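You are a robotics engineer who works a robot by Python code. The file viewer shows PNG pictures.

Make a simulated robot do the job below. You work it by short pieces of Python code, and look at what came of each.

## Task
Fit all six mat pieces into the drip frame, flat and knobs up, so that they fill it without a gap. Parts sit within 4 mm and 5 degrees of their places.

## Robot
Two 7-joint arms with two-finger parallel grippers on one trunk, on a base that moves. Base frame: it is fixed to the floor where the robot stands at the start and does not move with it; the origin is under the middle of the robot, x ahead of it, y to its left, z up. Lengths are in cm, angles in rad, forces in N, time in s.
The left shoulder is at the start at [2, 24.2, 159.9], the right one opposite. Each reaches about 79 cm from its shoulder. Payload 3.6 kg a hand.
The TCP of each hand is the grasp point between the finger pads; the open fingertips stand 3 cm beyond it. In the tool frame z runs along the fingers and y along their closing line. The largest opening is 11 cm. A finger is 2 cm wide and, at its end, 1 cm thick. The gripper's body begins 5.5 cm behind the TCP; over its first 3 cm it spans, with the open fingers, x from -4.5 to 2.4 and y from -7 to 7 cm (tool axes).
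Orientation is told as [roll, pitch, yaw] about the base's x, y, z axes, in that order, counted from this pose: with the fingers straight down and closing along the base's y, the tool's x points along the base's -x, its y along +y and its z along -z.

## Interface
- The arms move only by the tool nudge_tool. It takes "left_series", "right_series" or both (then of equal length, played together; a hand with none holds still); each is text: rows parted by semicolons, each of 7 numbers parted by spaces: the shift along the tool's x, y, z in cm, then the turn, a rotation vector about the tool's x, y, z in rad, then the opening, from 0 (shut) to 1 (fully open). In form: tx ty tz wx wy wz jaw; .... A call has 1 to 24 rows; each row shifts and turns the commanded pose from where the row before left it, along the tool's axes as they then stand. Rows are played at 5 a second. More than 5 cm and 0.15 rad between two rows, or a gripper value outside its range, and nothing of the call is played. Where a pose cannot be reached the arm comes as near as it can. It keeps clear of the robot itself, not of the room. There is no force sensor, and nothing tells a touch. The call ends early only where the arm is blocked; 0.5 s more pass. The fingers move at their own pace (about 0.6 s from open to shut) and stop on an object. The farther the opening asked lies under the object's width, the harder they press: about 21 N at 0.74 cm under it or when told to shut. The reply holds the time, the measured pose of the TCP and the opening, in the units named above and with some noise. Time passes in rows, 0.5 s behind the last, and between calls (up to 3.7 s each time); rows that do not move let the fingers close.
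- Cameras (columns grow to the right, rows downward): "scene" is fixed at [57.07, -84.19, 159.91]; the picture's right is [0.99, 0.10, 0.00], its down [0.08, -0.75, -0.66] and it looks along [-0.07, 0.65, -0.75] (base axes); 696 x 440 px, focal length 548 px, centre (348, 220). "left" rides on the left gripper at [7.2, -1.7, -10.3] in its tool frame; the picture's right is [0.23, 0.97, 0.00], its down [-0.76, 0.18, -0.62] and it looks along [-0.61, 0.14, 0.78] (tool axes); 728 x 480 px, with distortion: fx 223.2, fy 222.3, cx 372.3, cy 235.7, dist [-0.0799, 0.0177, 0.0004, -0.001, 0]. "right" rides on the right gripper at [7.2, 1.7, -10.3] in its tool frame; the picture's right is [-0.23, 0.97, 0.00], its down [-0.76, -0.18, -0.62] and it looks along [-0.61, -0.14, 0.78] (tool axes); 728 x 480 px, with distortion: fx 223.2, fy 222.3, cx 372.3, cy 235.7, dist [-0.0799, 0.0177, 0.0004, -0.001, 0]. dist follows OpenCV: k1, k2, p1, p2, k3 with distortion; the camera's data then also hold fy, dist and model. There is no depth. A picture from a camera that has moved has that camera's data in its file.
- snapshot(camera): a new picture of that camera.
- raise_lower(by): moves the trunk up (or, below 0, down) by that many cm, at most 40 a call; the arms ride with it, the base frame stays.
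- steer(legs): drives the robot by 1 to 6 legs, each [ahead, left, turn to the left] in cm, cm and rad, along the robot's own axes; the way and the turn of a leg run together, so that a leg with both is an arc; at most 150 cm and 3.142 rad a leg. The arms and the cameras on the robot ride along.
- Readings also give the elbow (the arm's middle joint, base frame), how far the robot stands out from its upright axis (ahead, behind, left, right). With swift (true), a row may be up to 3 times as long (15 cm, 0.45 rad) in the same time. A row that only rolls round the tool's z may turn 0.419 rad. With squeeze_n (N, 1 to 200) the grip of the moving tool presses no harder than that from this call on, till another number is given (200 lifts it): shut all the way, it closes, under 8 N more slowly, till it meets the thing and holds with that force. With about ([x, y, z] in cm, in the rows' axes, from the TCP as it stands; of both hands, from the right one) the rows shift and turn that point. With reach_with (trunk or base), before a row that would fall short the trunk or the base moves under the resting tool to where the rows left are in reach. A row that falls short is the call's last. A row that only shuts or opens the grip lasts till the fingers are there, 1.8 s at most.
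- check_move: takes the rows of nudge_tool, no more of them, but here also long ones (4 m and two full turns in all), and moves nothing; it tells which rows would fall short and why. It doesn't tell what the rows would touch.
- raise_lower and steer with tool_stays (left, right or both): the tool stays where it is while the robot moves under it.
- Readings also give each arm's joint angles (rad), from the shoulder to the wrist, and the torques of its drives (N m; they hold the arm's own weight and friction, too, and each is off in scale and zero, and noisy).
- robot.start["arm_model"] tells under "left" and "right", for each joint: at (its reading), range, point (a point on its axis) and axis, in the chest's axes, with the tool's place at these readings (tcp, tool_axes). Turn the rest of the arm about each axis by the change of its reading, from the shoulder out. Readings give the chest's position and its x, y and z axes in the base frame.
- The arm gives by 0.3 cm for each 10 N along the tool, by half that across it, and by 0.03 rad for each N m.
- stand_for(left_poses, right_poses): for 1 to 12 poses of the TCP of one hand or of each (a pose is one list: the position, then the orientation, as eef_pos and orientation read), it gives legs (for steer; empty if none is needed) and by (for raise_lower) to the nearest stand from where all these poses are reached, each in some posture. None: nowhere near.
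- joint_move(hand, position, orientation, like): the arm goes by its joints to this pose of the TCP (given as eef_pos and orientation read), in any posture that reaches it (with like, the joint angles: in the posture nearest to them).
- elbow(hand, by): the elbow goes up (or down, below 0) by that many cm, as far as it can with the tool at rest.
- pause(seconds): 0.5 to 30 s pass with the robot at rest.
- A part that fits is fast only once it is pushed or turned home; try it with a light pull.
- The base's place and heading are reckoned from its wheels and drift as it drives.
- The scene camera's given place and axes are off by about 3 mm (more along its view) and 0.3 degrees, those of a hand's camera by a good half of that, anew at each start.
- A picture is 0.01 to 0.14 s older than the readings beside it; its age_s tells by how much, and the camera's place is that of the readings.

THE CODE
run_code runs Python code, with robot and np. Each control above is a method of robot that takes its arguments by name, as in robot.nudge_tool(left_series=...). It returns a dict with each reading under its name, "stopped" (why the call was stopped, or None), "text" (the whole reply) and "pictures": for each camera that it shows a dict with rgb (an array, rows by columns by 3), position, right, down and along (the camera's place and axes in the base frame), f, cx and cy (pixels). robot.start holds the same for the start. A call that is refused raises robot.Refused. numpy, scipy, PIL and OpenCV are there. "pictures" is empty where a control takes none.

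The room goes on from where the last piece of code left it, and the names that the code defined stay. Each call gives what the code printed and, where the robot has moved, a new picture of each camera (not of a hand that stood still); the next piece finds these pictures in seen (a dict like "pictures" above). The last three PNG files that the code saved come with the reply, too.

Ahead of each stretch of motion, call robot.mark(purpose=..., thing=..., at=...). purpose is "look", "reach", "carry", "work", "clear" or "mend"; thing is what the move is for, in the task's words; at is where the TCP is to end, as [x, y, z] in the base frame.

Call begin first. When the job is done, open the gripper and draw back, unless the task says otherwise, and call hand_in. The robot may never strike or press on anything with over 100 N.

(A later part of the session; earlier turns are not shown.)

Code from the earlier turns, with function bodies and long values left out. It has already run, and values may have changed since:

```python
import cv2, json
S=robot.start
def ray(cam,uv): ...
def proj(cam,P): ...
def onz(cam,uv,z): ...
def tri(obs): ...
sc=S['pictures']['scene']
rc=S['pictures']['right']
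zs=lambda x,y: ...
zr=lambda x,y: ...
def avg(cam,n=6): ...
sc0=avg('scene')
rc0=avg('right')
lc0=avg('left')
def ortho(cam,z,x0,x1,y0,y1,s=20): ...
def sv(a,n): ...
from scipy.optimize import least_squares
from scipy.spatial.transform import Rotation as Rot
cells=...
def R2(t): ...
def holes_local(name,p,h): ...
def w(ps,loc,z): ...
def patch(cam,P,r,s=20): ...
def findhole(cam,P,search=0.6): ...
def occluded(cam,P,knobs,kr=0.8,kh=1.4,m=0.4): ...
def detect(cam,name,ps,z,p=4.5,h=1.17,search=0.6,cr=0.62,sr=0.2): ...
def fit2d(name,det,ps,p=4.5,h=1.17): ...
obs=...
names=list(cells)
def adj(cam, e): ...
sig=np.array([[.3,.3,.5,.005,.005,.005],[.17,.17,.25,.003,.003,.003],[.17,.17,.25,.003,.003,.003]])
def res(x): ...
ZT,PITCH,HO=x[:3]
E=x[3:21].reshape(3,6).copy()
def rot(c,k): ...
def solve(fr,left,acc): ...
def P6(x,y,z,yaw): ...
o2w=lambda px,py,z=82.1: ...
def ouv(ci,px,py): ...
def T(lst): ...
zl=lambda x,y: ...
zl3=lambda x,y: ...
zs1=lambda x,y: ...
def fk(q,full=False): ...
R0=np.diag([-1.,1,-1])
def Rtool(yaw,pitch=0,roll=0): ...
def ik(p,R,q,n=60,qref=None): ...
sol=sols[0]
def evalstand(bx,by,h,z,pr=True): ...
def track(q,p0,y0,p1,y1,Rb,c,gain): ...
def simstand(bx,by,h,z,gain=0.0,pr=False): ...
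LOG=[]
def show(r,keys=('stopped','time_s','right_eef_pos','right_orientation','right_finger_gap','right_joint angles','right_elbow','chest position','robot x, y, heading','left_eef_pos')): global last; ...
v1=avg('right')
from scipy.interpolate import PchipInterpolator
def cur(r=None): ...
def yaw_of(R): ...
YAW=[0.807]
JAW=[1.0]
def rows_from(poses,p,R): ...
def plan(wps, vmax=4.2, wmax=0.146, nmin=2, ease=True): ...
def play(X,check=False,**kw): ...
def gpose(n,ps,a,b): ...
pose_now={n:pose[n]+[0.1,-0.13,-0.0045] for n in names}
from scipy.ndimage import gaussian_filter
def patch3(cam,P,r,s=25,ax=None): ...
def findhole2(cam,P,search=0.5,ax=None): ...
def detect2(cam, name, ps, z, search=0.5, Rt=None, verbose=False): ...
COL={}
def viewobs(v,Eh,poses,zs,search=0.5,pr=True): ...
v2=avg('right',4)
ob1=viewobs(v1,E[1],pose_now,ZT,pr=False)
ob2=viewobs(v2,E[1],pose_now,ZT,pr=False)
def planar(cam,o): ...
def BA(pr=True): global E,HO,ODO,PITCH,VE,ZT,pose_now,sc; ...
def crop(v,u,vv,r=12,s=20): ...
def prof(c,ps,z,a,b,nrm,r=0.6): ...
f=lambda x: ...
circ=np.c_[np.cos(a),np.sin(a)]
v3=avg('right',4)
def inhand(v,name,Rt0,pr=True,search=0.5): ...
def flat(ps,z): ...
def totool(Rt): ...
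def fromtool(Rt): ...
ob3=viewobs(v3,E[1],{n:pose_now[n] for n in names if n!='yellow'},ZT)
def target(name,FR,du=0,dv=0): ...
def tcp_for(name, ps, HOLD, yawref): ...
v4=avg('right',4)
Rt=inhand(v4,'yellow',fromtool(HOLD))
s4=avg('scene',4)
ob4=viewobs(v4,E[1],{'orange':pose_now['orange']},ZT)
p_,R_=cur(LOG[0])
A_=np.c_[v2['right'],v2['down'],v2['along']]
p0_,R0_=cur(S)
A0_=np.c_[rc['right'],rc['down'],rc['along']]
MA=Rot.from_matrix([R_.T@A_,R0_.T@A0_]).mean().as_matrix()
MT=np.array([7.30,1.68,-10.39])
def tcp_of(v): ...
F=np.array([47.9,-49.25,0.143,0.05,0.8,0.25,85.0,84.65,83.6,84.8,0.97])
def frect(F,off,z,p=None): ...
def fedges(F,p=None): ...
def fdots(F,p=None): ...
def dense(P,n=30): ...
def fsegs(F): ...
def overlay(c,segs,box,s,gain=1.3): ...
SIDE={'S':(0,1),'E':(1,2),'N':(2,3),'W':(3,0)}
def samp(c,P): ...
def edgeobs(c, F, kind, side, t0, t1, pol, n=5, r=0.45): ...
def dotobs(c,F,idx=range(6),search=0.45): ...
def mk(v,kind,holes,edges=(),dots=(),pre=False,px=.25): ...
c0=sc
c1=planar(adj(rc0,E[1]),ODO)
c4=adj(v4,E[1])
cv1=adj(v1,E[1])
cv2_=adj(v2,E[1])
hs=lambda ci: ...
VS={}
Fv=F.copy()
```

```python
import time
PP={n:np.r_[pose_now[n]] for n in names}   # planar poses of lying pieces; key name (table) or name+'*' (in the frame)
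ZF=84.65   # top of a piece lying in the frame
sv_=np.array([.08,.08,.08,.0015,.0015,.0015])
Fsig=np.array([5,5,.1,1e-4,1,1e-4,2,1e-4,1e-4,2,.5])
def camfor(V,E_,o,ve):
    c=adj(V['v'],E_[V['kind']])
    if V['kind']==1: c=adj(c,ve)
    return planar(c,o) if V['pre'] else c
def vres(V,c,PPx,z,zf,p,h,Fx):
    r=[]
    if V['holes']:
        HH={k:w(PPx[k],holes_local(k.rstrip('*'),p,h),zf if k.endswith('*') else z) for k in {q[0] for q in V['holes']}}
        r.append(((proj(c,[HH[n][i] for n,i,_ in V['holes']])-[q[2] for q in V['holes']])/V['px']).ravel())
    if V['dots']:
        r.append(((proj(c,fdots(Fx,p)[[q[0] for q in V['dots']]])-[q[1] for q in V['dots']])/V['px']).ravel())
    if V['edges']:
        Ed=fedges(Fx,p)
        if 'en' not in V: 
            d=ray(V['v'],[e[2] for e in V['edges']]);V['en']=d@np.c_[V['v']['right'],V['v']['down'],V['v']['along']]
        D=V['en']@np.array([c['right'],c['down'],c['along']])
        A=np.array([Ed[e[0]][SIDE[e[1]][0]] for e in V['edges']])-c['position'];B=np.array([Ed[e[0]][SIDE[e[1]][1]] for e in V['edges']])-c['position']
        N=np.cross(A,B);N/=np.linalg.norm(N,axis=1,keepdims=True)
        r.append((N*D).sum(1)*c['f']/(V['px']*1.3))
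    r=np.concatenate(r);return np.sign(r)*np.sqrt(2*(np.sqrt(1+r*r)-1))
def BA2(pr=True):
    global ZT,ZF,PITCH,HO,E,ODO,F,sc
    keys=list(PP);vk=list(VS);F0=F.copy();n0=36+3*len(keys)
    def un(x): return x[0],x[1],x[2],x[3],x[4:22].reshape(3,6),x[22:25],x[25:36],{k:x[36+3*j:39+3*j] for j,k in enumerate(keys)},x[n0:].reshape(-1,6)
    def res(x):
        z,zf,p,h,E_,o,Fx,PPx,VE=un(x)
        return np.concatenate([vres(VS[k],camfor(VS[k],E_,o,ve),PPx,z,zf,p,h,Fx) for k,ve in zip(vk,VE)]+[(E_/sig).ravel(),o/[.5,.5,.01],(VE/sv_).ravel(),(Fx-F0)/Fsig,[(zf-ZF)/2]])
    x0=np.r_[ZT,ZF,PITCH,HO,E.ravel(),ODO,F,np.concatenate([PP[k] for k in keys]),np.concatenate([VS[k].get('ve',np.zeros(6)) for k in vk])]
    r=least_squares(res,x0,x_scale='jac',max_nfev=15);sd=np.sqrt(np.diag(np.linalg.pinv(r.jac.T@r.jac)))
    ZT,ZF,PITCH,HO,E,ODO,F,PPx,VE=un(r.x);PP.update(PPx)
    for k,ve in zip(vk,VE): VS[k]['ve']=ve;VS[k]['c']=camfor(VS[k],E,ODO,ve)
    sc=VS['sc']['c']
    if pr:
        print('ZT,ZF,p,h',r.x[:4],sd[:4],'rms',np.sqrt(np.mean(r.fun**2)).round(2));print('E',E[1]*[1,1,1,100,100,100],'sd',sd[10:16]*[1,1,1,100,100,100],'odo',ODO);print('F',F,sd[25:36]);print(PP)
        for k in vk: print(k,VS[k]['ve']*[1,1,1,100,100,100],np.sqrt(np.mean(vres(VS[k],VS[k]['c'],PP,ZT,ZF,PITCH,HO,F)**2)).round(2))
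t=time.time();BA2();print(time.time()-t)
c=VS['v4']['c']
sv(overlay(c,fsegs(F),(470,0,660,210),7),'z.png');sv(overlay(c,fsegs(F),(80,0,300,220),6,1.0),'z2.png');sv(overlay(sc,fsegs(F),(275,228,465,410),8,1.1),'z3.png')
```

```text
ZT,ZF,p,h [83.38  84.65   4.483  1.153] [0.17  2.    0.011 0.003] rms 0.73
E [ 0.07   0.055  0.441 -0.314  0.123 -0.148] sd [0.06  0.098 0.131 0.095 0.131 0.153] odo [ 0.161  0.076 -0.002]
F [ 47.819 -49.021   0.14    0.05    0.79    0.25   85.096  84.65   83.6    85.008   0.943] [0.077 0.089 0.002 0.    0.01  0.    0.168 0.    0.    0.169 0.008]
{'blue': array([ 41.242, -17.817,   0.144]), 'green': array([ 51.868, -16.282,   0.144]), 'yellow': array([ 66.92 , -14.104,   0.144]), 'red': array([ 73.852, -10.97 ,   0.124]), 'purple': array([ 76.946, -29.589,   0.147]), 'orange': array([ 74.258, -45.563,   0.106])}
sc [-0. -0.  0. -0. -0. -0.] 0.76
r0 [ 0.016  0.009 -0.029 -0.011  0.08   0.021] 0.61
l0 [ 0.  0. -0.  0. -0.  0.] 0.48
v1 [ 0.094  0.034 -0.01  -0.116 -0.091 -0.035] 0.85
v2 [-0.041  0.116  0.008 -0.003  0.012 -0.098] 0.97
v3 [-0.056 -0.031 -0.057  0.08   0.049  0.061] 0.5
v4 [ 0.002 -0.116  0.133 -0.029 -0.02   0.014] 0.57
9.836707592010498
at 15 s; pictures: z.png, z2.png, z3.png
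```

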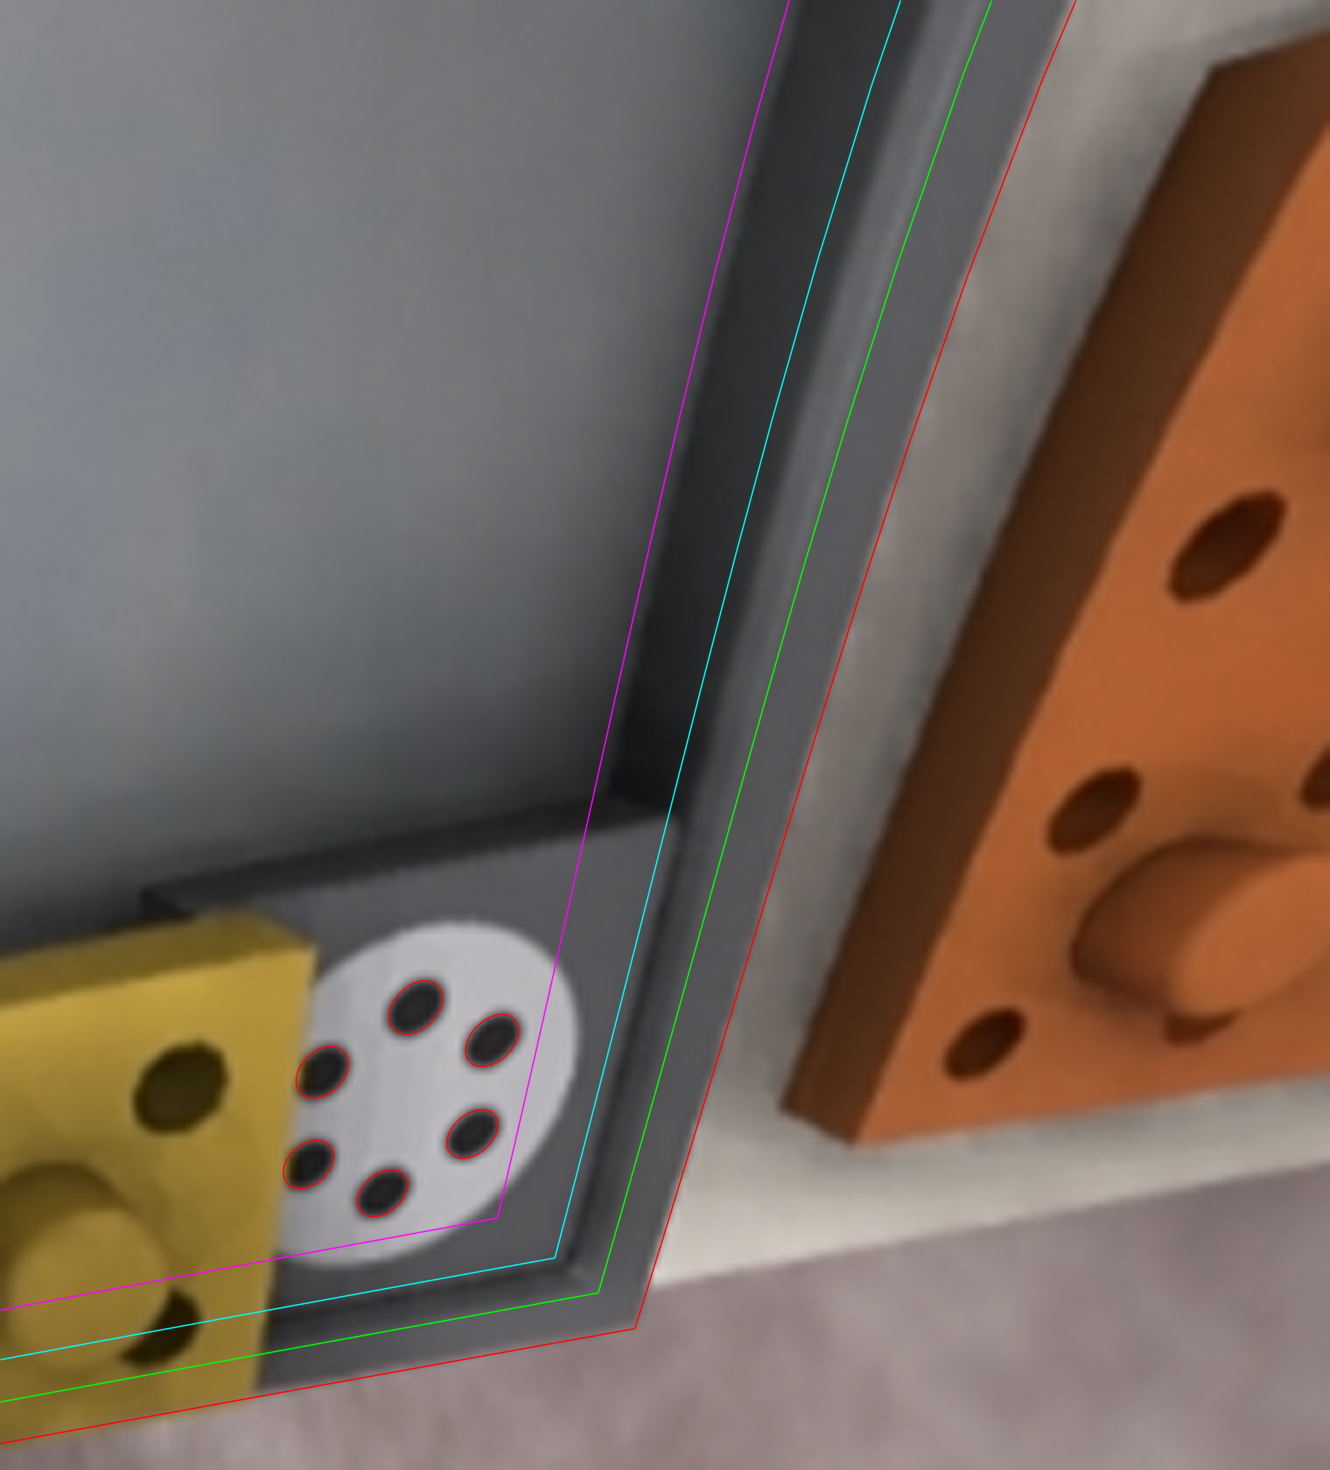

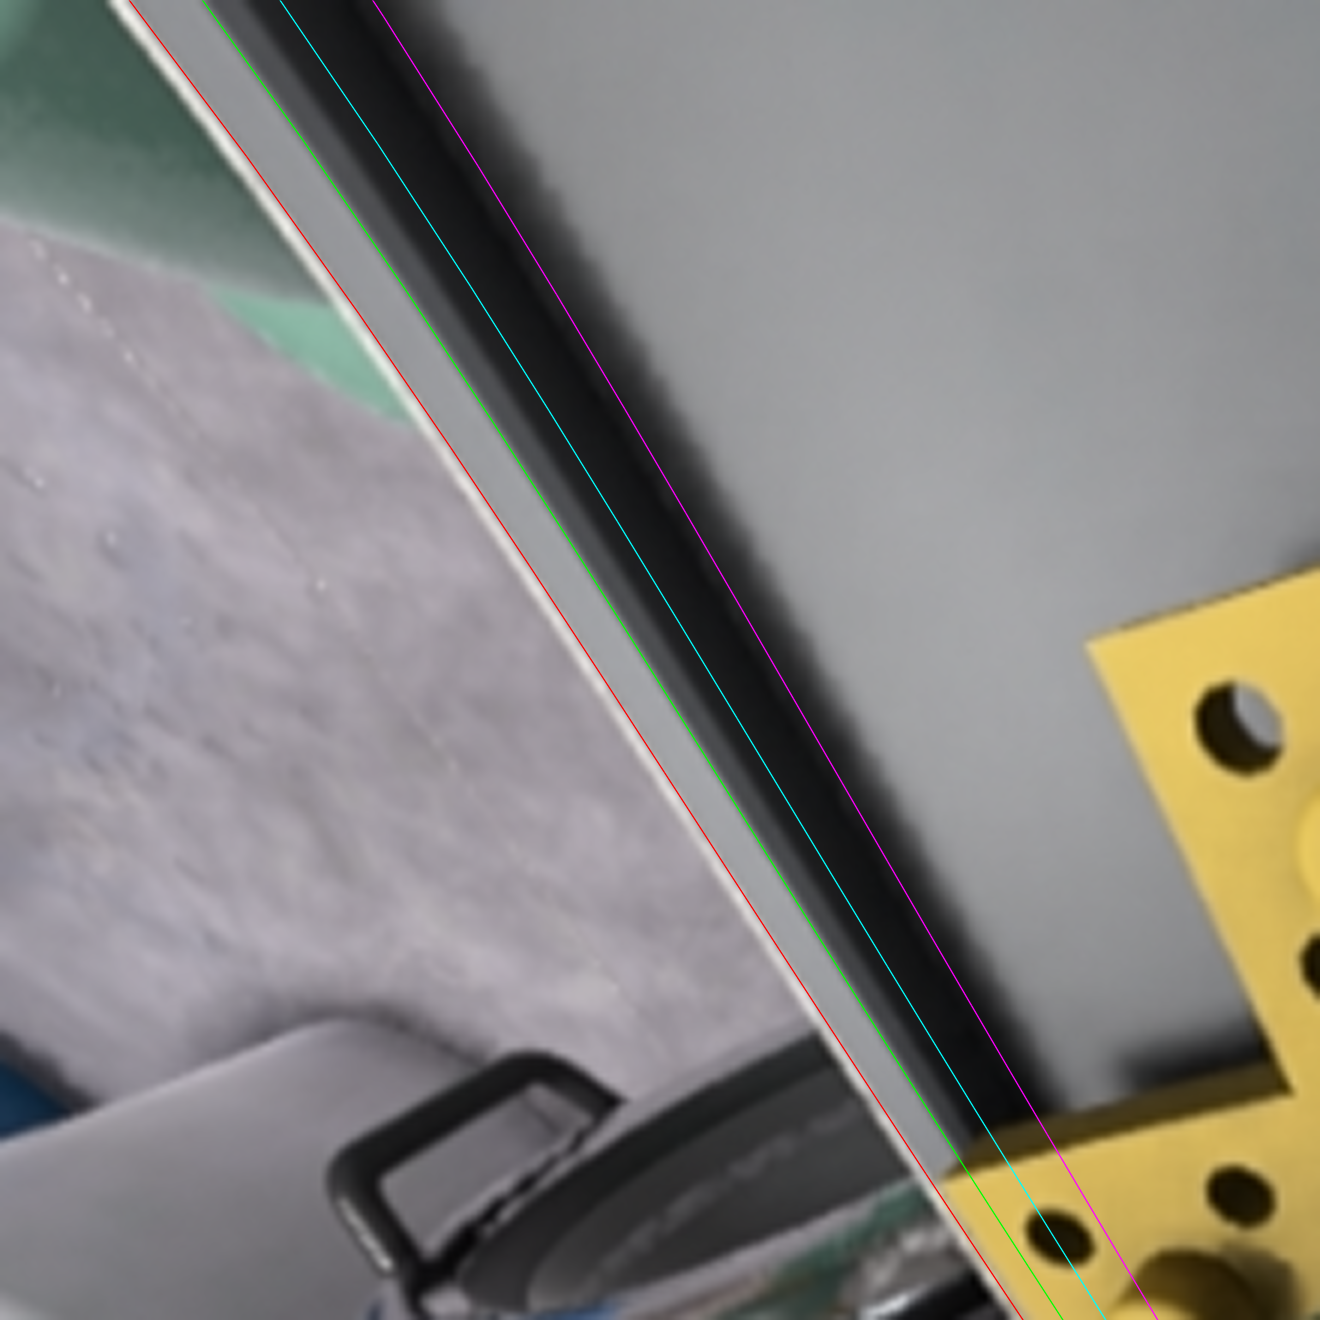

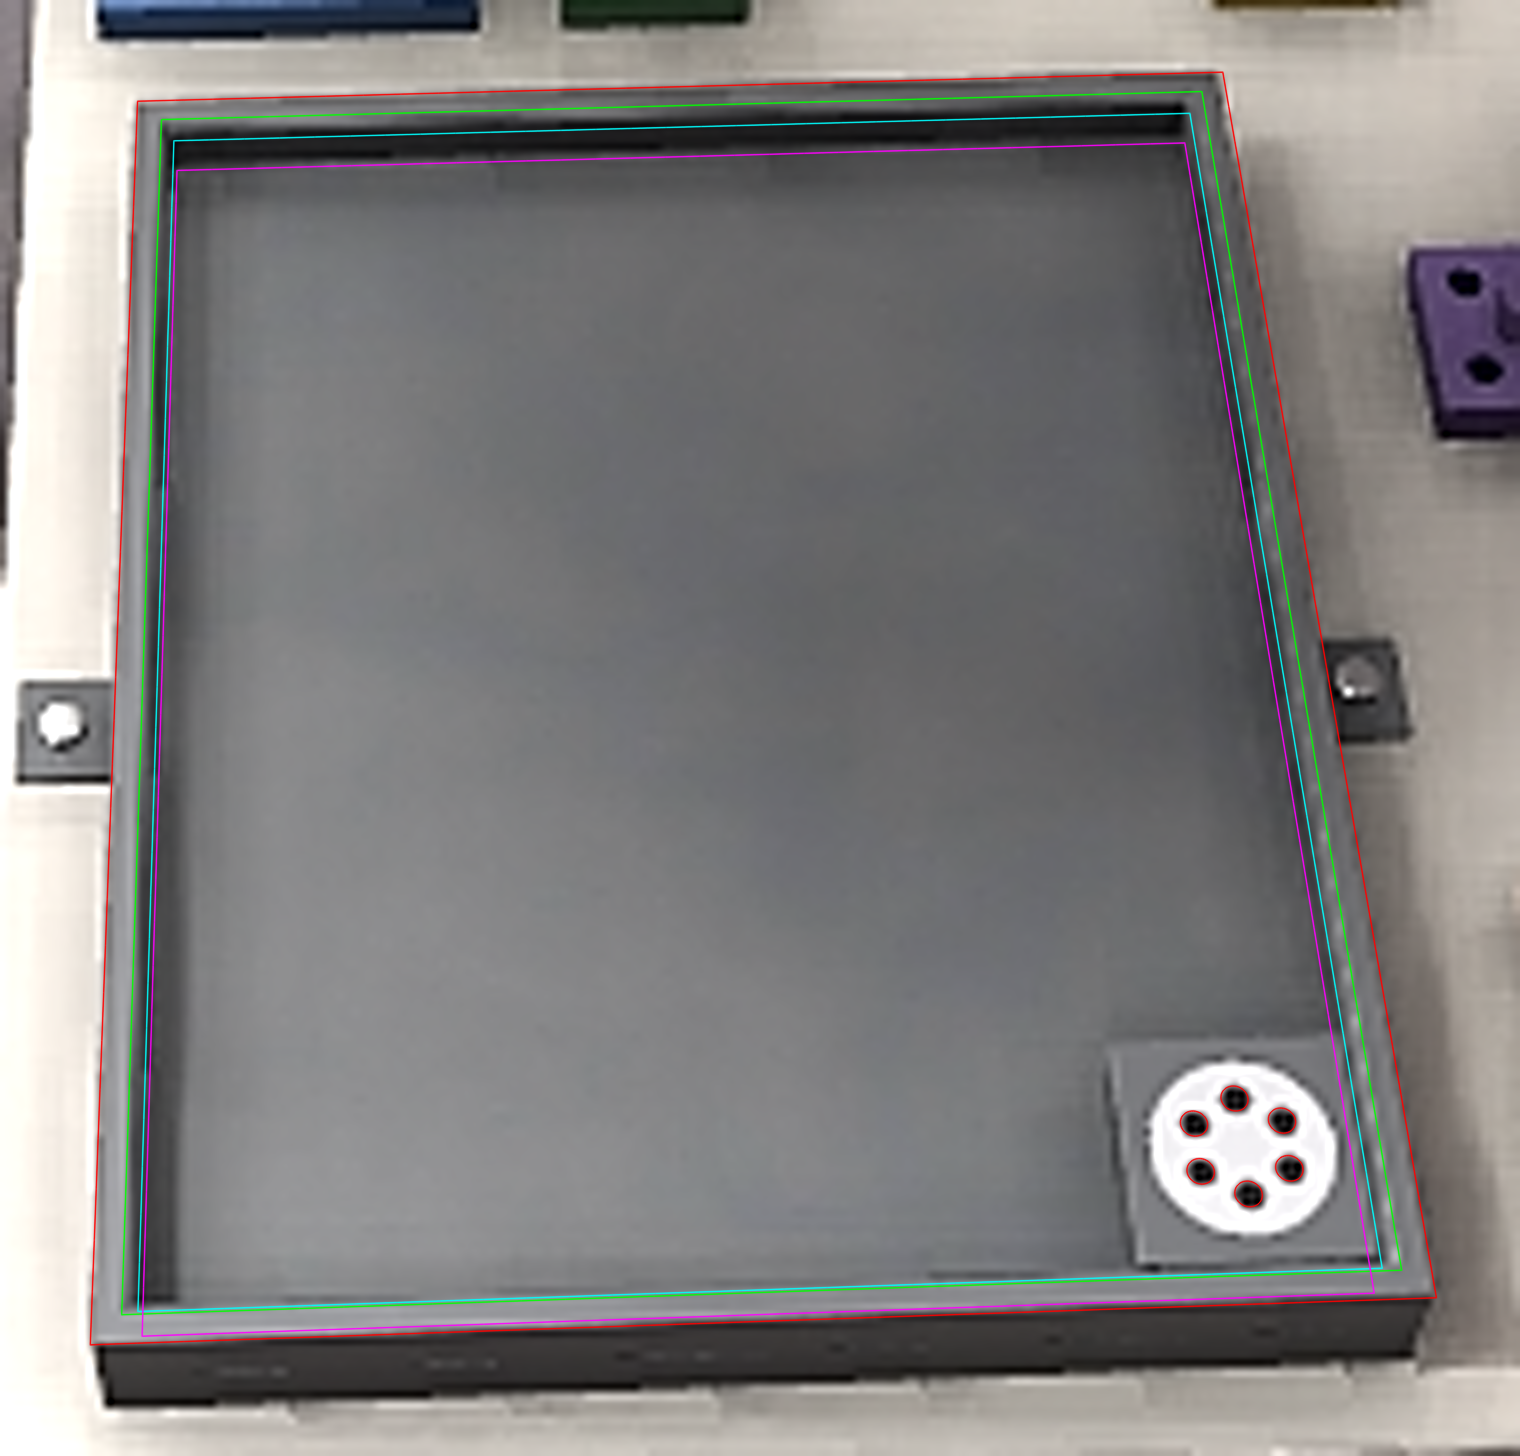

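```python
for k in ('sc','v1','v2','v3'):
    VS[k]['edges']=[e for e in VS[k]['edges'] if not(e[1]=='E' and e[4]<1.25) and e[4]>0.5];VS[k].pop('en',None)
BA2()
c=VS['v4']['c']
zz=lambda x,y:np.array([470+(x+.5)/7-.5,(y+.5)/7-.5])
def infr(P): P=np.atleast_2d(P);return (P[:,:2]-F[:2])@R2(F[2])
def vert(c,top,ztop,bot):
    P=onz(c,top,ztop)[0];r=least_squares(lambda z:proj(c,[P[0],P[1],z[0]])[0]-bot,[ztop-1]);return P,ztop-r.x[0],r.fun
print('orange thickness',vert(c,zz(855,1145),ZT,zz(780,1108)))
for zt in (84.8,84.9,85.0):
    P,h,f=vert(c,zz(680,820),zt,zz(612,797));print('drain NE',zt,infr(P)-[4*PITCH,0],h,f,'NW foot',infr(onz(c,zz(142,892),zt-h))-[4*PITCH,0])
def rel(c,name,Rt):
    R,t=Rt;k,of=sol[name];tg=target(name,F);cc=np.array(cells[name])*PITCH
    P=np.c_[cc,np.zeros(len(cc))]@R.T+t;Q=w(tg,cc,0)
    d=infr(P)-infr(Q);yaw=(np.arctan2(R[1,0],R[0,0])-tg[2]+np.pi)%(2*np.pi)-np.pi
    print(name,'offset u,v',d.mean(0),'yaw',yaw.round(4),'z',P[:,2]);return d.mean(0),yaw,P
def inhand2(c,name,Rt0,search=0.5,pr=True):
    R,t=Rt0;L=np.c_[holes_local(name,PITCH,HO),np.zeros(4*len(cells[name]))]
    for it in range(3):
        d=detect2(c,name,None,None,search if it==0 else .3,Rt=(R,t));LL=L[[q[0] for q in d]];U=np.array([q[1] for q in d])
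        f=lambda x:(proj(c,LL@(Rot.from_rotvec(x[3:]).as_matrix()@R).T+t+x[:3])-U).ravel()
        s=least_squares(f,np.zeros(6),loss='soft_l1',f_scale=.3);R=Rot.from_rotvec(s.x[3:]).as_matrix()@R;t=t+s.x[:3]
    if pr: print(name,'n',len(d),'rms px',np.sqrt(np.mean(s.fun**2)).round(2),'t',t,'rpy',Rot.from_matrix(R).as_euler('xyz'))
    return R,t
Rt=inhand2(c,'yellow',Rt);rel(c,'yellow',Rt)
def outline(name,sh=0.07):
    cs_=set(cells[name]);segs=[];h=PITCH/2
    for (i,j) in cs_:
        for d in((1,0),(0,1),(-1,0),(0,-1)):
            if (i+d[0],j+d[1]) in cs_: continue
            e=(-d[1],d[0]);pts=[]
            for s in(-1,1):
                nb=(i+s*e[0],j+s*e[1]);dg=(nb[0]+d[0],nb[1]+d[1])
                l=h-sh if nb not in cs_ else (h+sh if dg in cs_ else h)
                pts.append(np.array([i,j])*PITCH+np.array(d)*(h-sh)+s*l*np.array(e))
            segs.append(np.linspace(*pts,5))
    return segs
def psegs(name,Rt,dz=0,col=(255,0,0)): return [(np.c_[s,np.full(len(s),dz)]@Rt[0].T+Rt[1],col) for s in outline(name)]
sv(overlay(c,psegs('yellow',Rt)+psegs('yellow',Rt,-1.1,(0,0,255)),(230,70,530,260),6,1.0),'z.png')
```

```text
ZT,ZF,p,h [83.358 84.65   4.485  1.154] [0.17  2.    0.011 0.003] rms 0.56
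E [ 0.059  0.058  0.455 -0.277  0.145 -0.151] sd [0.06  0.098 0.131 0.096 0.131 0.154] odo [ 0.151  0.054 -0.002]
F [ 47.814 -49.069   0.142   0.05    0.779   0.25   85.082  84.65   83.6    84.986   0.943] [0.078 0.089 0.002 0.    0.01  0.    0.168 0.    0.    0.169 0.008]
{'blue': array([ 41.239, -17.835,   0.144]), 'green': array([ 51.868, -16.296,   0.145]), 'yellow': array([ 66.927, -14.114,   0.144]), 'red': array([ 73.859, -10.977,   0.124]), 'purple': array([ 76.957, -29.6  ,   0.148]), 'orange': array([ 74.265, -45.575,   0.106])}
sc [ 0.  0.  0.  0. -0. -0.] 0.59
r0 [ 0.014  0.007 -0.02  -0.037  0.097  0.028] 0.63
l0 [-0.  0.  0. -0.  0. -0.] 0.48
v1 [ 0.085  0.037 -0.013 -0.088 -0.066 -0.04 ] 0.54
v2 [-0.037  0.117  0.007  0.015 -0.003 -0.11 ] 0.57
v3 [-0.049 -0.034 -0.061  0.081  0.039  0.063] 0.51
v4 [ 0.001 -0.114  0.134 -0.041 -0.031  0.022] 0.5
orange thickness (array([ 72.331, -47.93 ,  83.358]), np.float64(1.1662956612067177), array([-0.058,  0.12 ]))
drain NE 84.8 [[2.288 2.153]] 0.945690692836564 [-0.126  0.437] NW foot [[-2.196  2.156]]
drain NE 84.9 [[2.211 2.186]] 0.9393322778128237 [-0.126  0.437] NW foot [[-2.243  2.189]]
drain NE 85.0 [[2.133 2.22 ]] 0.9329738591914918 [-0.126  0.437] NW foot [[-2.29   2.222]]
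yellow n 9 rms px 0.25 t [ 48.116 -48.899  86.534] rpy [ 0.007  0.022 -1.427]
yellow offset u,v [0.321 0.138] yaw 0.0023 z [86.534 86.564 86.662 86.594 86.624]
at 15 s; pictures: z.png
```

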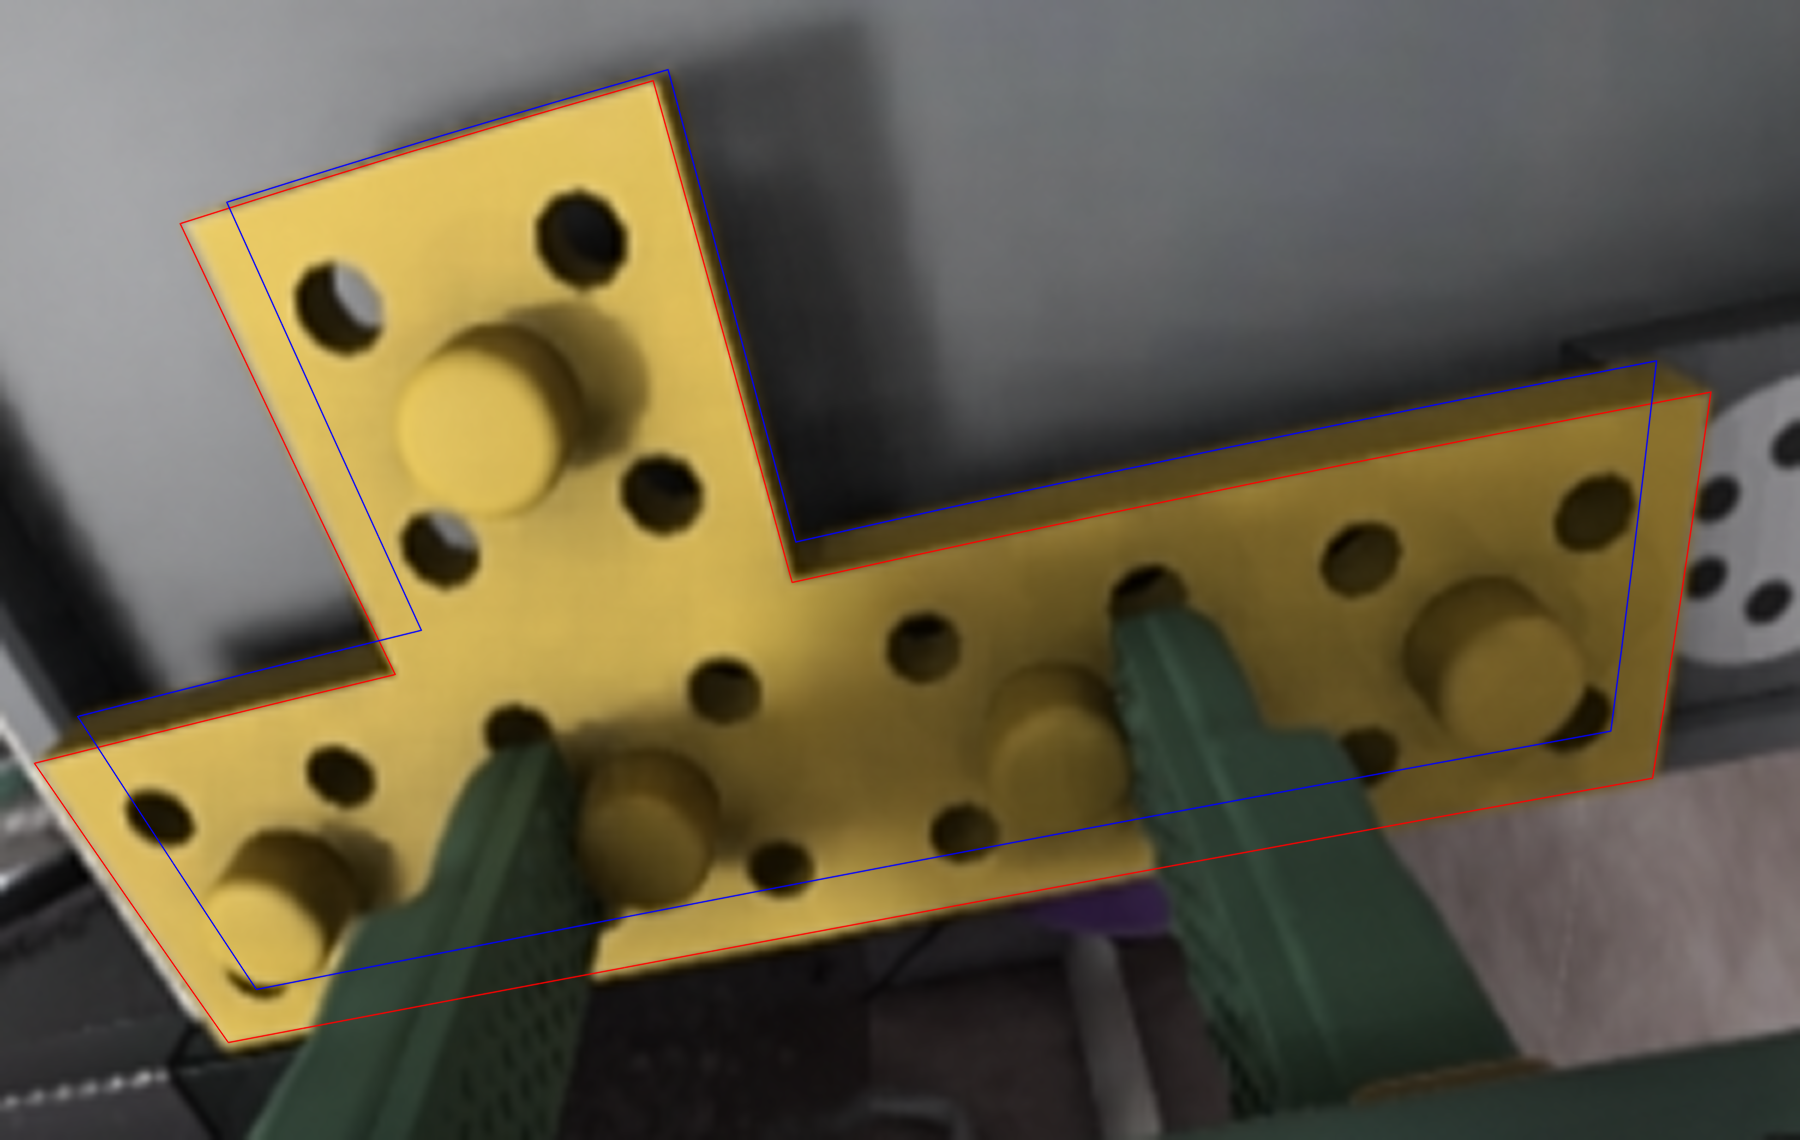

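```python
F[3]=0.06;F[4]=0.77;F[5]=0.23;F[7]=84.85;F[8]=83.88;ZF=85.05
CURV=[v4]
def cur(r=None):
    if r is None and CURV[0] is not None: return tcp_of(CURV[0])
    r=r or last
    return np.array(r['right_eef_pos'],float),Rot.from_euler('xyz',r['right_orientation']).as_matrix()@R0
def state():
    p,R=cur();o=Rot.from_matrix(R@R0).as_euler('xyz');y=o[2]+2*np.pi*np.round((YAW[0]-o[2])/(2*np.pi))
    return np.array([*p,y,o[0],o[1],JAW[0]])
def plan(wps,vmax=4.2,wmax=0.146,nmin=2,ease=True,start=None):
    W=np.array([state() if start is None else start]+[list(a) for a in wps],float)
    cost=lambda D:np.maximum(np.linalg.norm(D[:,:3],axis=1)/vmax,np.linalg.norm(D[:,3:6],axis=1)/wmax)
    s=np.r_[0,np.cumsum(np.maximum(cost(np.diff(W,axis=0)),1e-3))]
    f=PchipInterpolator(s,W) if len(W)>2 else (lambda t:W[0]+np.outer(t/s[-1],W[1]-W[0]))
    ss=np.linspace(0,s[-1],600);D=f(ss);L=np.r_[0,np.cumsum(cost(np.diff(D,axis=0))+1e-9)]
    n=max(nmin,int(np.ceil(L[-1])))
    while True:
        st=np.ones(n)
        if ease and n>=3: st[0]=.6;st[-1]=.45
        if L[-1]/st.sum()<=1: break
        n+=1
    return f(np.interp(np.cumsum(st)/st.sum()*L[-1],L,ss))
def go(X,**kw):
    r=play(X,**kw);v=avg('right',4);CURV[0]=v;s=state();print('tcp',s,'err',(s-X[-1])[:6]);return v
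def shift(s,du=0,dv=0,dz=0,dyaw=0,about=None,jaw=None):
    s=s.copy()
    if about is not None: s[:2]=about[:2]+R2(dyaw)@(s[:2]-about[:2])
    s[:2]+=R2(F[2])@[du,dv];s[2]+=dz;s[3]+=dyaw
    if jaw is not None: s[6]=jaw
    return s
def inhand2(c,name,Rt0,search=0.5,pr=True,tilt=None):
    R,t=Rt0;L=np.c_[holes_local(name,PITCH,HO),np.zeros(4*len(cells[name]))]
    for it in range(3):
        d=detect2(c,name,None,None,search if it==0 else .3,Rt=(R,t));LL=L[[q[0] for q in d]];U=np.array([q[1] for q in d])
        eo=pedges(c,name,(R,t)) if it>0 else []
        def f(x):
            R1=Rot.from_rotvec(x[3:]).as_matrix()@R;t1=t+x[:3]
            r=[(proj(c,LL@R1.T+t1)-U).ravel()]
            if eo:
                A=np.array([e[0] for e in eo])@R1.T+t1-c['position'];B=np.array([e[1] for e in eo])@R1.T+t1-c['position']
                N=np.cross(A,B);N/=np.linalg.norm(N,axis=1,keepdims=True);r.append((N*np.array([e[2] for e in eo])).sum(1)*c['f']*.7)
            if tilt: r.append(R1[:2,2]/tilt*.2)
            return np.concatenate(r)
        s=least_squares(f,np.zeros(6),loss='soft_l1',f_scale=.2);R=Rot.from_rotvec(s.x[3:]).as_matrix()@R;t=t+s.x[:3]
    if pr: print(name,'holes',len(d),'edges',len(eo),'rms px',np.sqrt(np.mean(s.fun**2)).round(2),'t',t,'tilt',R[:2,2],'yaw',np.arctan2(R[1,0],R[0,0]).round(4))
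    return R,t
def pedges(c,name,Rt,r=0.3):
    # top-face outline edges on the sides that face away from the camera (no side wall in view there)
    R,t=Rt;out=[];tt=np.arange(-r,r,0.01);K=np.c_[np.array(cells[name])*PITCH,np.zeros(len(cells[name]))]@R.T+t
    for s in outline(name):
        a,b=np.r_[s[0],0],np.r_[s[-1],0];d=(b-a)/np.linalg.norm(b-a);nr=np.array([d[1],-d[0],0])
        for s0 in (.08,.36,.64):
            pts=[a+(b-a)*x for x in np.linspace(s0,s0+.28,8)];m=np.mean(pts,0);M=R@m+t;dv=M-c['position'];dv/=np.linalg.norm(dv)
            uv=proj(c,M)[0]
            if dv@c['along']<.4 or not(6<uv[0]<c['rgb'].shape[1]-6 and 6<uv[1]<c['rgb'].shape[0]-6): continue
            if dv@(R@nr)<0.03 or occluded(c,M,K,.8,1.0,.25): continue
            pr=np.array([samp(c,(q+tt[:,None]*nr)@R.T+t)[0] for q in pts]);ins=pr[:,:12].mean(1)
            if np.min(ins/np.linalg.norm(ins,axis=1,keepdims=True)@COL[name])<.985: continue
            g=np.linalg.norm(np.gradient(gaussian_filter(pr.mean(0),(2.5,0),mode='nearest'),axis=0),axis=1);i=np.argmax(g)
            if i<10 or i>len(tt)-10 or g[i]<1.5: continue
            D=R@(m+tt[i]*nr)+t-c['position'];out.append((a,b,D/np.linalg.norm(D)))
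    return out
c=VS['v4']['c'];Rt=inhand2(c,'yellow',Rt);d,dy,P=rel(c,'yellow',Rt)
def totoolc(c,Rt):
    A=np.c_[c['right'],c['down'],c['along']];return A.T@Rt[0],A.T@(Rt[1]-c['position'])
def fromtoolc(c,Rt):
    A=np.c_[c['right'],c['down'],c['along']];return A@Rt[0],A@Rt[1]+c['position']
HC=totoolc(c,Rt)
s=state();s1=shift(s,-0.05-d[0],0.08-d[1],86.35-P[:,2].mean(),-dy,P.mean(0));s1[4:6]=0;print(s,s1)
```

```text
yellow holes 9 edges 15 rms px 0.42 t [ 48.118 -48.903  86.596] tilt [-0.004  0.001] yaw -1.4263
yellow offset u,v [0.323 0.137] yaw 0.0026 z [86.596 86.616 86.609 86.635 86.654]
[ 54.798 -47.926  89.771  -1.428   0.004   0.      0.   ] [ 54.435 -48.037  89.499  -1.431   0.      0.      0.   ]
at 15 s; pictures: none, as the robot has not moved
```

```python
Fvis={}
def locate(v,keys,edges=(),dots=(),key=None,pr=True,search=0.5):
    # camera pose of a hand picture from lying pieces and the frame
    ve=np.zeros(6);c=adj(v,E[1])
    for it in range(2):
        H=[]
        for k in keys:
            n=k.rstrip('*');d=detect2(c,n,PP[k],ZF if k.endswith('*') else ZT,search if it==0 else .3);H+=[(k,i,uv) for i,uv,_ in d]
        Ed=[]
        for e in edges: Ed+=[q for q in edgeobs(c,F,*e,r=.4 if it==0 else .2) if q[4]>.8]
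        V=mk(v,1,H,Ed,dotobs(c,F,dots) if len(dots) else [])
        r=least_squares(lambda x:np.r_[vres(V,adj(adj(v,E[1]),x),PP,ZT,ZF,PITCH,HO,F),x/(sv_*1.5)],ve);ve=r.x;c=adj(adj(v,E[1]),ve)
    V['ve']=ve;V['c']=c
    if key: VS[key]=V
    if pr: print('located',{k:sum(q[0]==k for q in H) for k in keys},'edges',len(Ed),'ve',ve*[1,1,1,100,100,100],'rms',np.sqrt(np.mean(r.fun**2)).round(2),'world shift',c['position']-adj(v,E[1])['position'])
    return c
v5=go(plan([s1],nmin=2))
c=locate(v5,['orange'],[('out','W',.5,.8,1,4),('out','E',.02,.33,1,4),('out','S',.87,.98,1,2)],[0,4,5],key='v5')
Rt=inhand2(c,'yellow',fromtoolc(c,HC));d,dy,P=rel(c,'yellow',Rt)
sv(overlay(c,fsegs(F)+psegs('yellow',Rt)+psegs('yellow',Rt,-1.17,(0,0,255)),(180,70,600,260),4,1.1),'z.png')
```

```text
stopped None | time_s 16.1 | right_eef_pos [54.33, -47.91, 89.27] | right_orientation [-0.004, 0.001, -1.431] | right_finger_gap 5.85 | right_joint angles [0.721, 2.157, -1.738, 2.035, 1.854, -0.545, 2.115] | right_elbow [41.51, -52.48, 134.01] | chest position [8.92, -11.77, 122.16] | robot x, y, heading [5.92, -14.85, 0.809] | left_eef_pos [23.52, 7.6, 77.21] | 
tcp [ 54.404 -48.151  89.284  -1.431  -0.004   0.002   0.   ] err [-0.031 -0.114 -0.215  0.    -0.004  0.002]
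located {'orange': 5} edges 10 ve [-0.041 -0.055 -0.116 -0.049 -0.008  0.197] rms 0.58 world shift [-0.031  0.119  0.057]
yellow holes 9 edges 15 rms px 0.3 t [ 47.659 -49.008  86.362] tilt [-0.004  0.012] yaw -1.4283
yellow offset u,v [-0.145  0.086] yaw 0.0005 z [86.362 86.375 86.321 86.387 86.399]
at 16 s; pictures: scene, right, z.png
```

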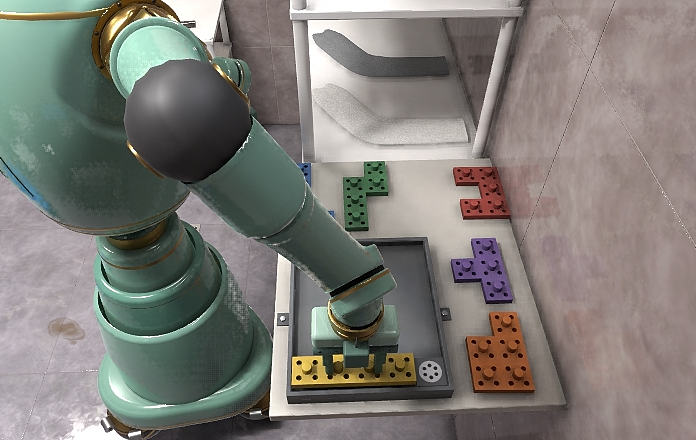

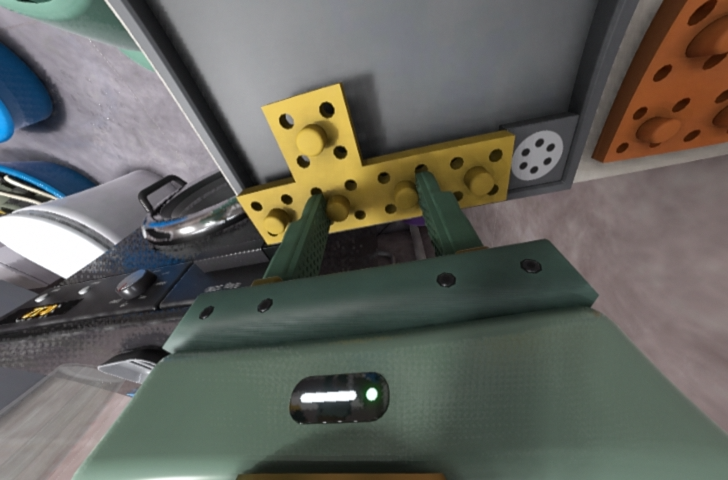

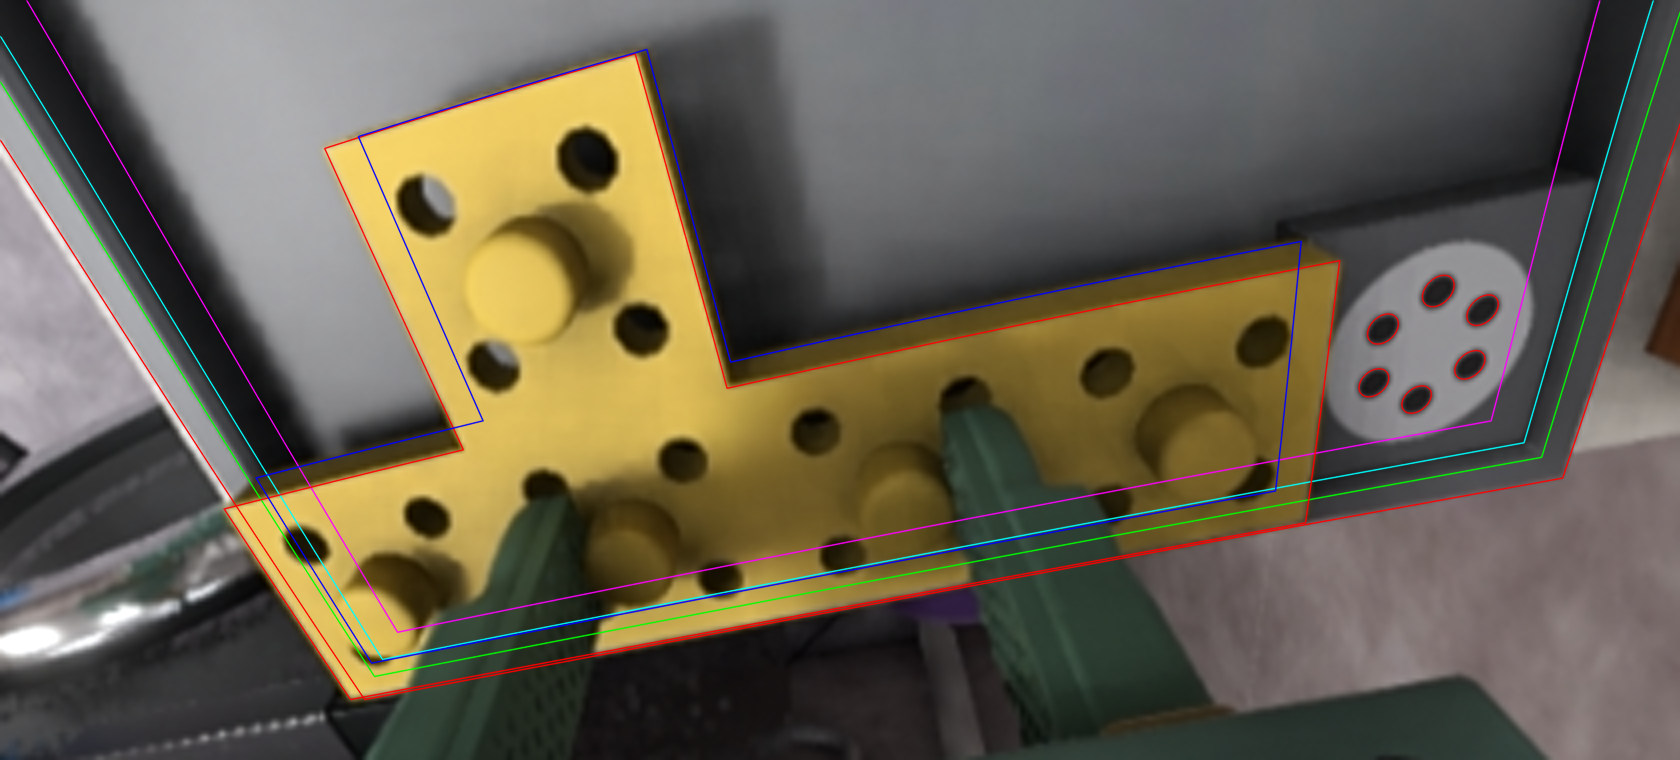

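```python
s=state();z0=P[:,2].mean()
a=shift(s,0.06,0,-0.45);b=shift(s,0.07,-0.04,-0.9);e=shift(s,0.08,-0.15,ZF-0.06-z0)
v6=go(np.array([a,b,e]))
c=locate(v6,['orange'],[('out','W',.55,.8,1,4),('out','E',.02,.3,1,4),('out','S',.87,.98,1,2)],[0,1,2,3,4,5],key='v6')
Rt=inhand2(c,'yellow',fromtoolc(c,HC));d,dy,P=rel(c,'yellow',Rt);print(totoolc(c,Rt)[1]-HC[1])
sv(overlay(c,[],(180,70,600,260),4,1.1),'z.png')
```

```text
stopped None | time_s 17.2 | right_eef_pos [54.36, -48.01, 88.05] | right_orientation [-0.002, 0.001, -1.431] | right_finger_gap 5.85 | right_joint angles [0.717, 2.117, -1.763, 2.007, 1.826, -0.508, 2.122] | right_elbow [42.11, -52.07, 133.03] | chest position [8.9, -11.76, 122.16] | robot x, y, heading [5.92, -14.85, 0.809] | left_eef_pos [23.51, 7.6, 77.21] | 
tcp [ 54.372 -48.211  88.084  -1.431  -0.005  -0.002   0.   ] err [-0.132  0.077  0.178 -0.001 -0.001 -0.004]
code14:16: RuntimeWarning: divide by zero encountered in divide
  D=np.linalg.norm(a-bg,axis=2)/nb;top=np.median(D[rr<0.3])
code14:16: RuntimeWarning: invalid value encountered in divide
  D=np.linalg.norm(a-bg,axis=2)/nb;top=np.median(D[rr<0.3])
code14:34: RuntimeWarning: invalid value encountered in divide
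  col=f[4]/np.linalg.norm(f[4])
located {'orange': 3} edges 6 ve [ 0.011 -0.011 -0.079  0.048 -0.081  0.156] rms 0.39 world shift [0.016 0.057 0.054]
yellow holes 9 edges 15 rms px 0.13 t [ 47.669 -49.106  85.157] tilt [0.    0.004] yaw -1.4307
yellow offset u,v [-0.147 -0.028] yaw -0.0018 z [85.157 85.154 85.135 85.151 85.148]
[-0.005 -0.018  0.028]
at 17 s; pictures: scene, right, z.png
```

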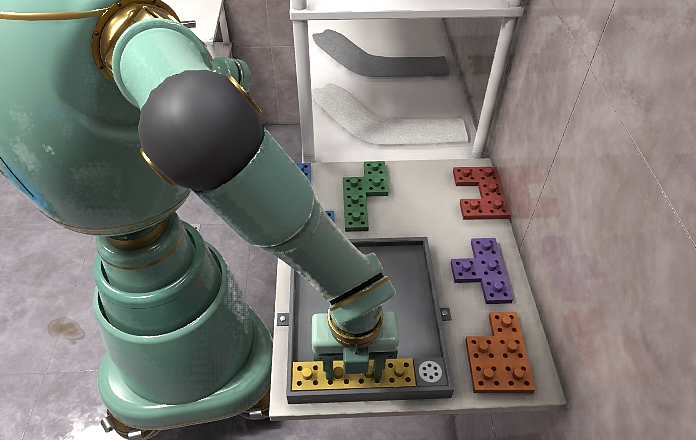

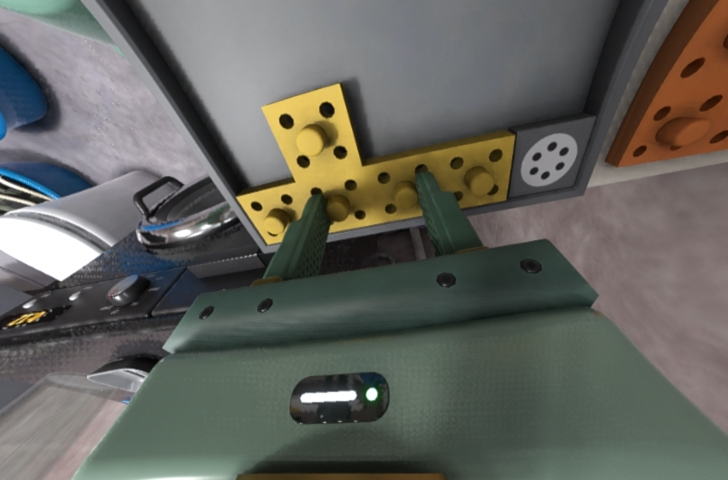

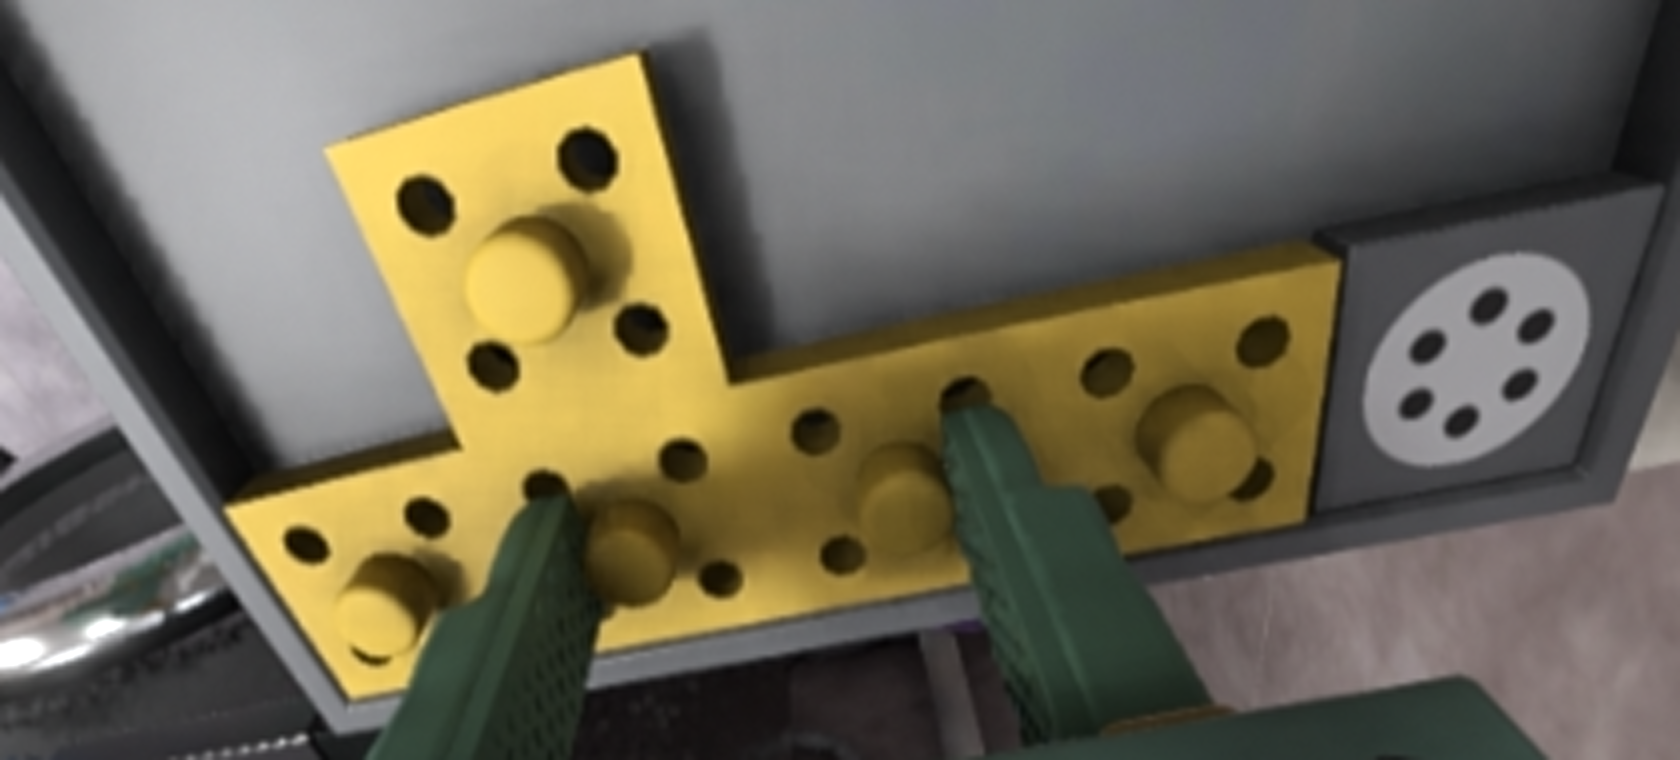

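```python
import warnings;warnings.filterwarnings('ignore')
ZF=85.15;F[8]=83.98
PP['yellow*']=np.r_[Rt[1][:2],np.arctan2(Rt[0][1,0],Rt[0][0,0])]
s=state();s[4:6]=0
g=gpose('red',PP['red'],(0,0),(0,2));yr=PP['red'][2];print(g)
op=s.copy();op[6]=0.64
robot.mark(purpose='clear',thing='yellow mat piece',at=[s[0],s[1],90.5])
op0=state();op0[6]=0.64
X=plan([[s[0],s[1]+.05,90.2,s[3],0,0,.64],[s[0]+2,s[1]+4,91.5,s[3]+.15,0,0,.7],[g[0]-2.2,g[1]-3.5,90.6,yr-.12,0,0,1],[*g,88.4,yr,0,0,1]],start=op);print(X)
play(np.vstack([op0,X]),check=True)
```

```text
[73.304 -6.526]
[[ 54.44  -48.013  90.481  -1.427   0.      0.      0.642]
 [ 56.217 -44.532  91.491  -1.294   0.      0.      0.696]
 [ 57.923 -40.823  91.495  -1.153   0.      0.      0.741]
 [ 59.511 -37.105  91.476  -1.011   0.      0.      0.786]
 [ 61.02  -33.395  91.44   -0.869   0.      0.      0.829]
 [ 62.492 -29.681  91.387  -0.727   0.      0.      0.869]
 [ 63.965 -25.955  91.311  -0.585   0.      0.      0.907]
 [ 65.476 -22.203  91.207  -0.443   0.      0.      0.941]
 [ 67.058 -18.442  91.072  -0.302   0.      0.      0.969]
 [ 68.733 -14.722  90.897  -0.165   0.      0.      0.989]
 [ 70.545 -11.069  90.675  -0.033   0.      0.      0.999]
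 [ 72.464  -7.799  89.424   0.081   0.      0.      1.   ]
 [ 73.304  -6.526  88.4     0.124   0.      0.      1.   ]]
14 rows every row is in reach
at 17 s; pictures: scene
```

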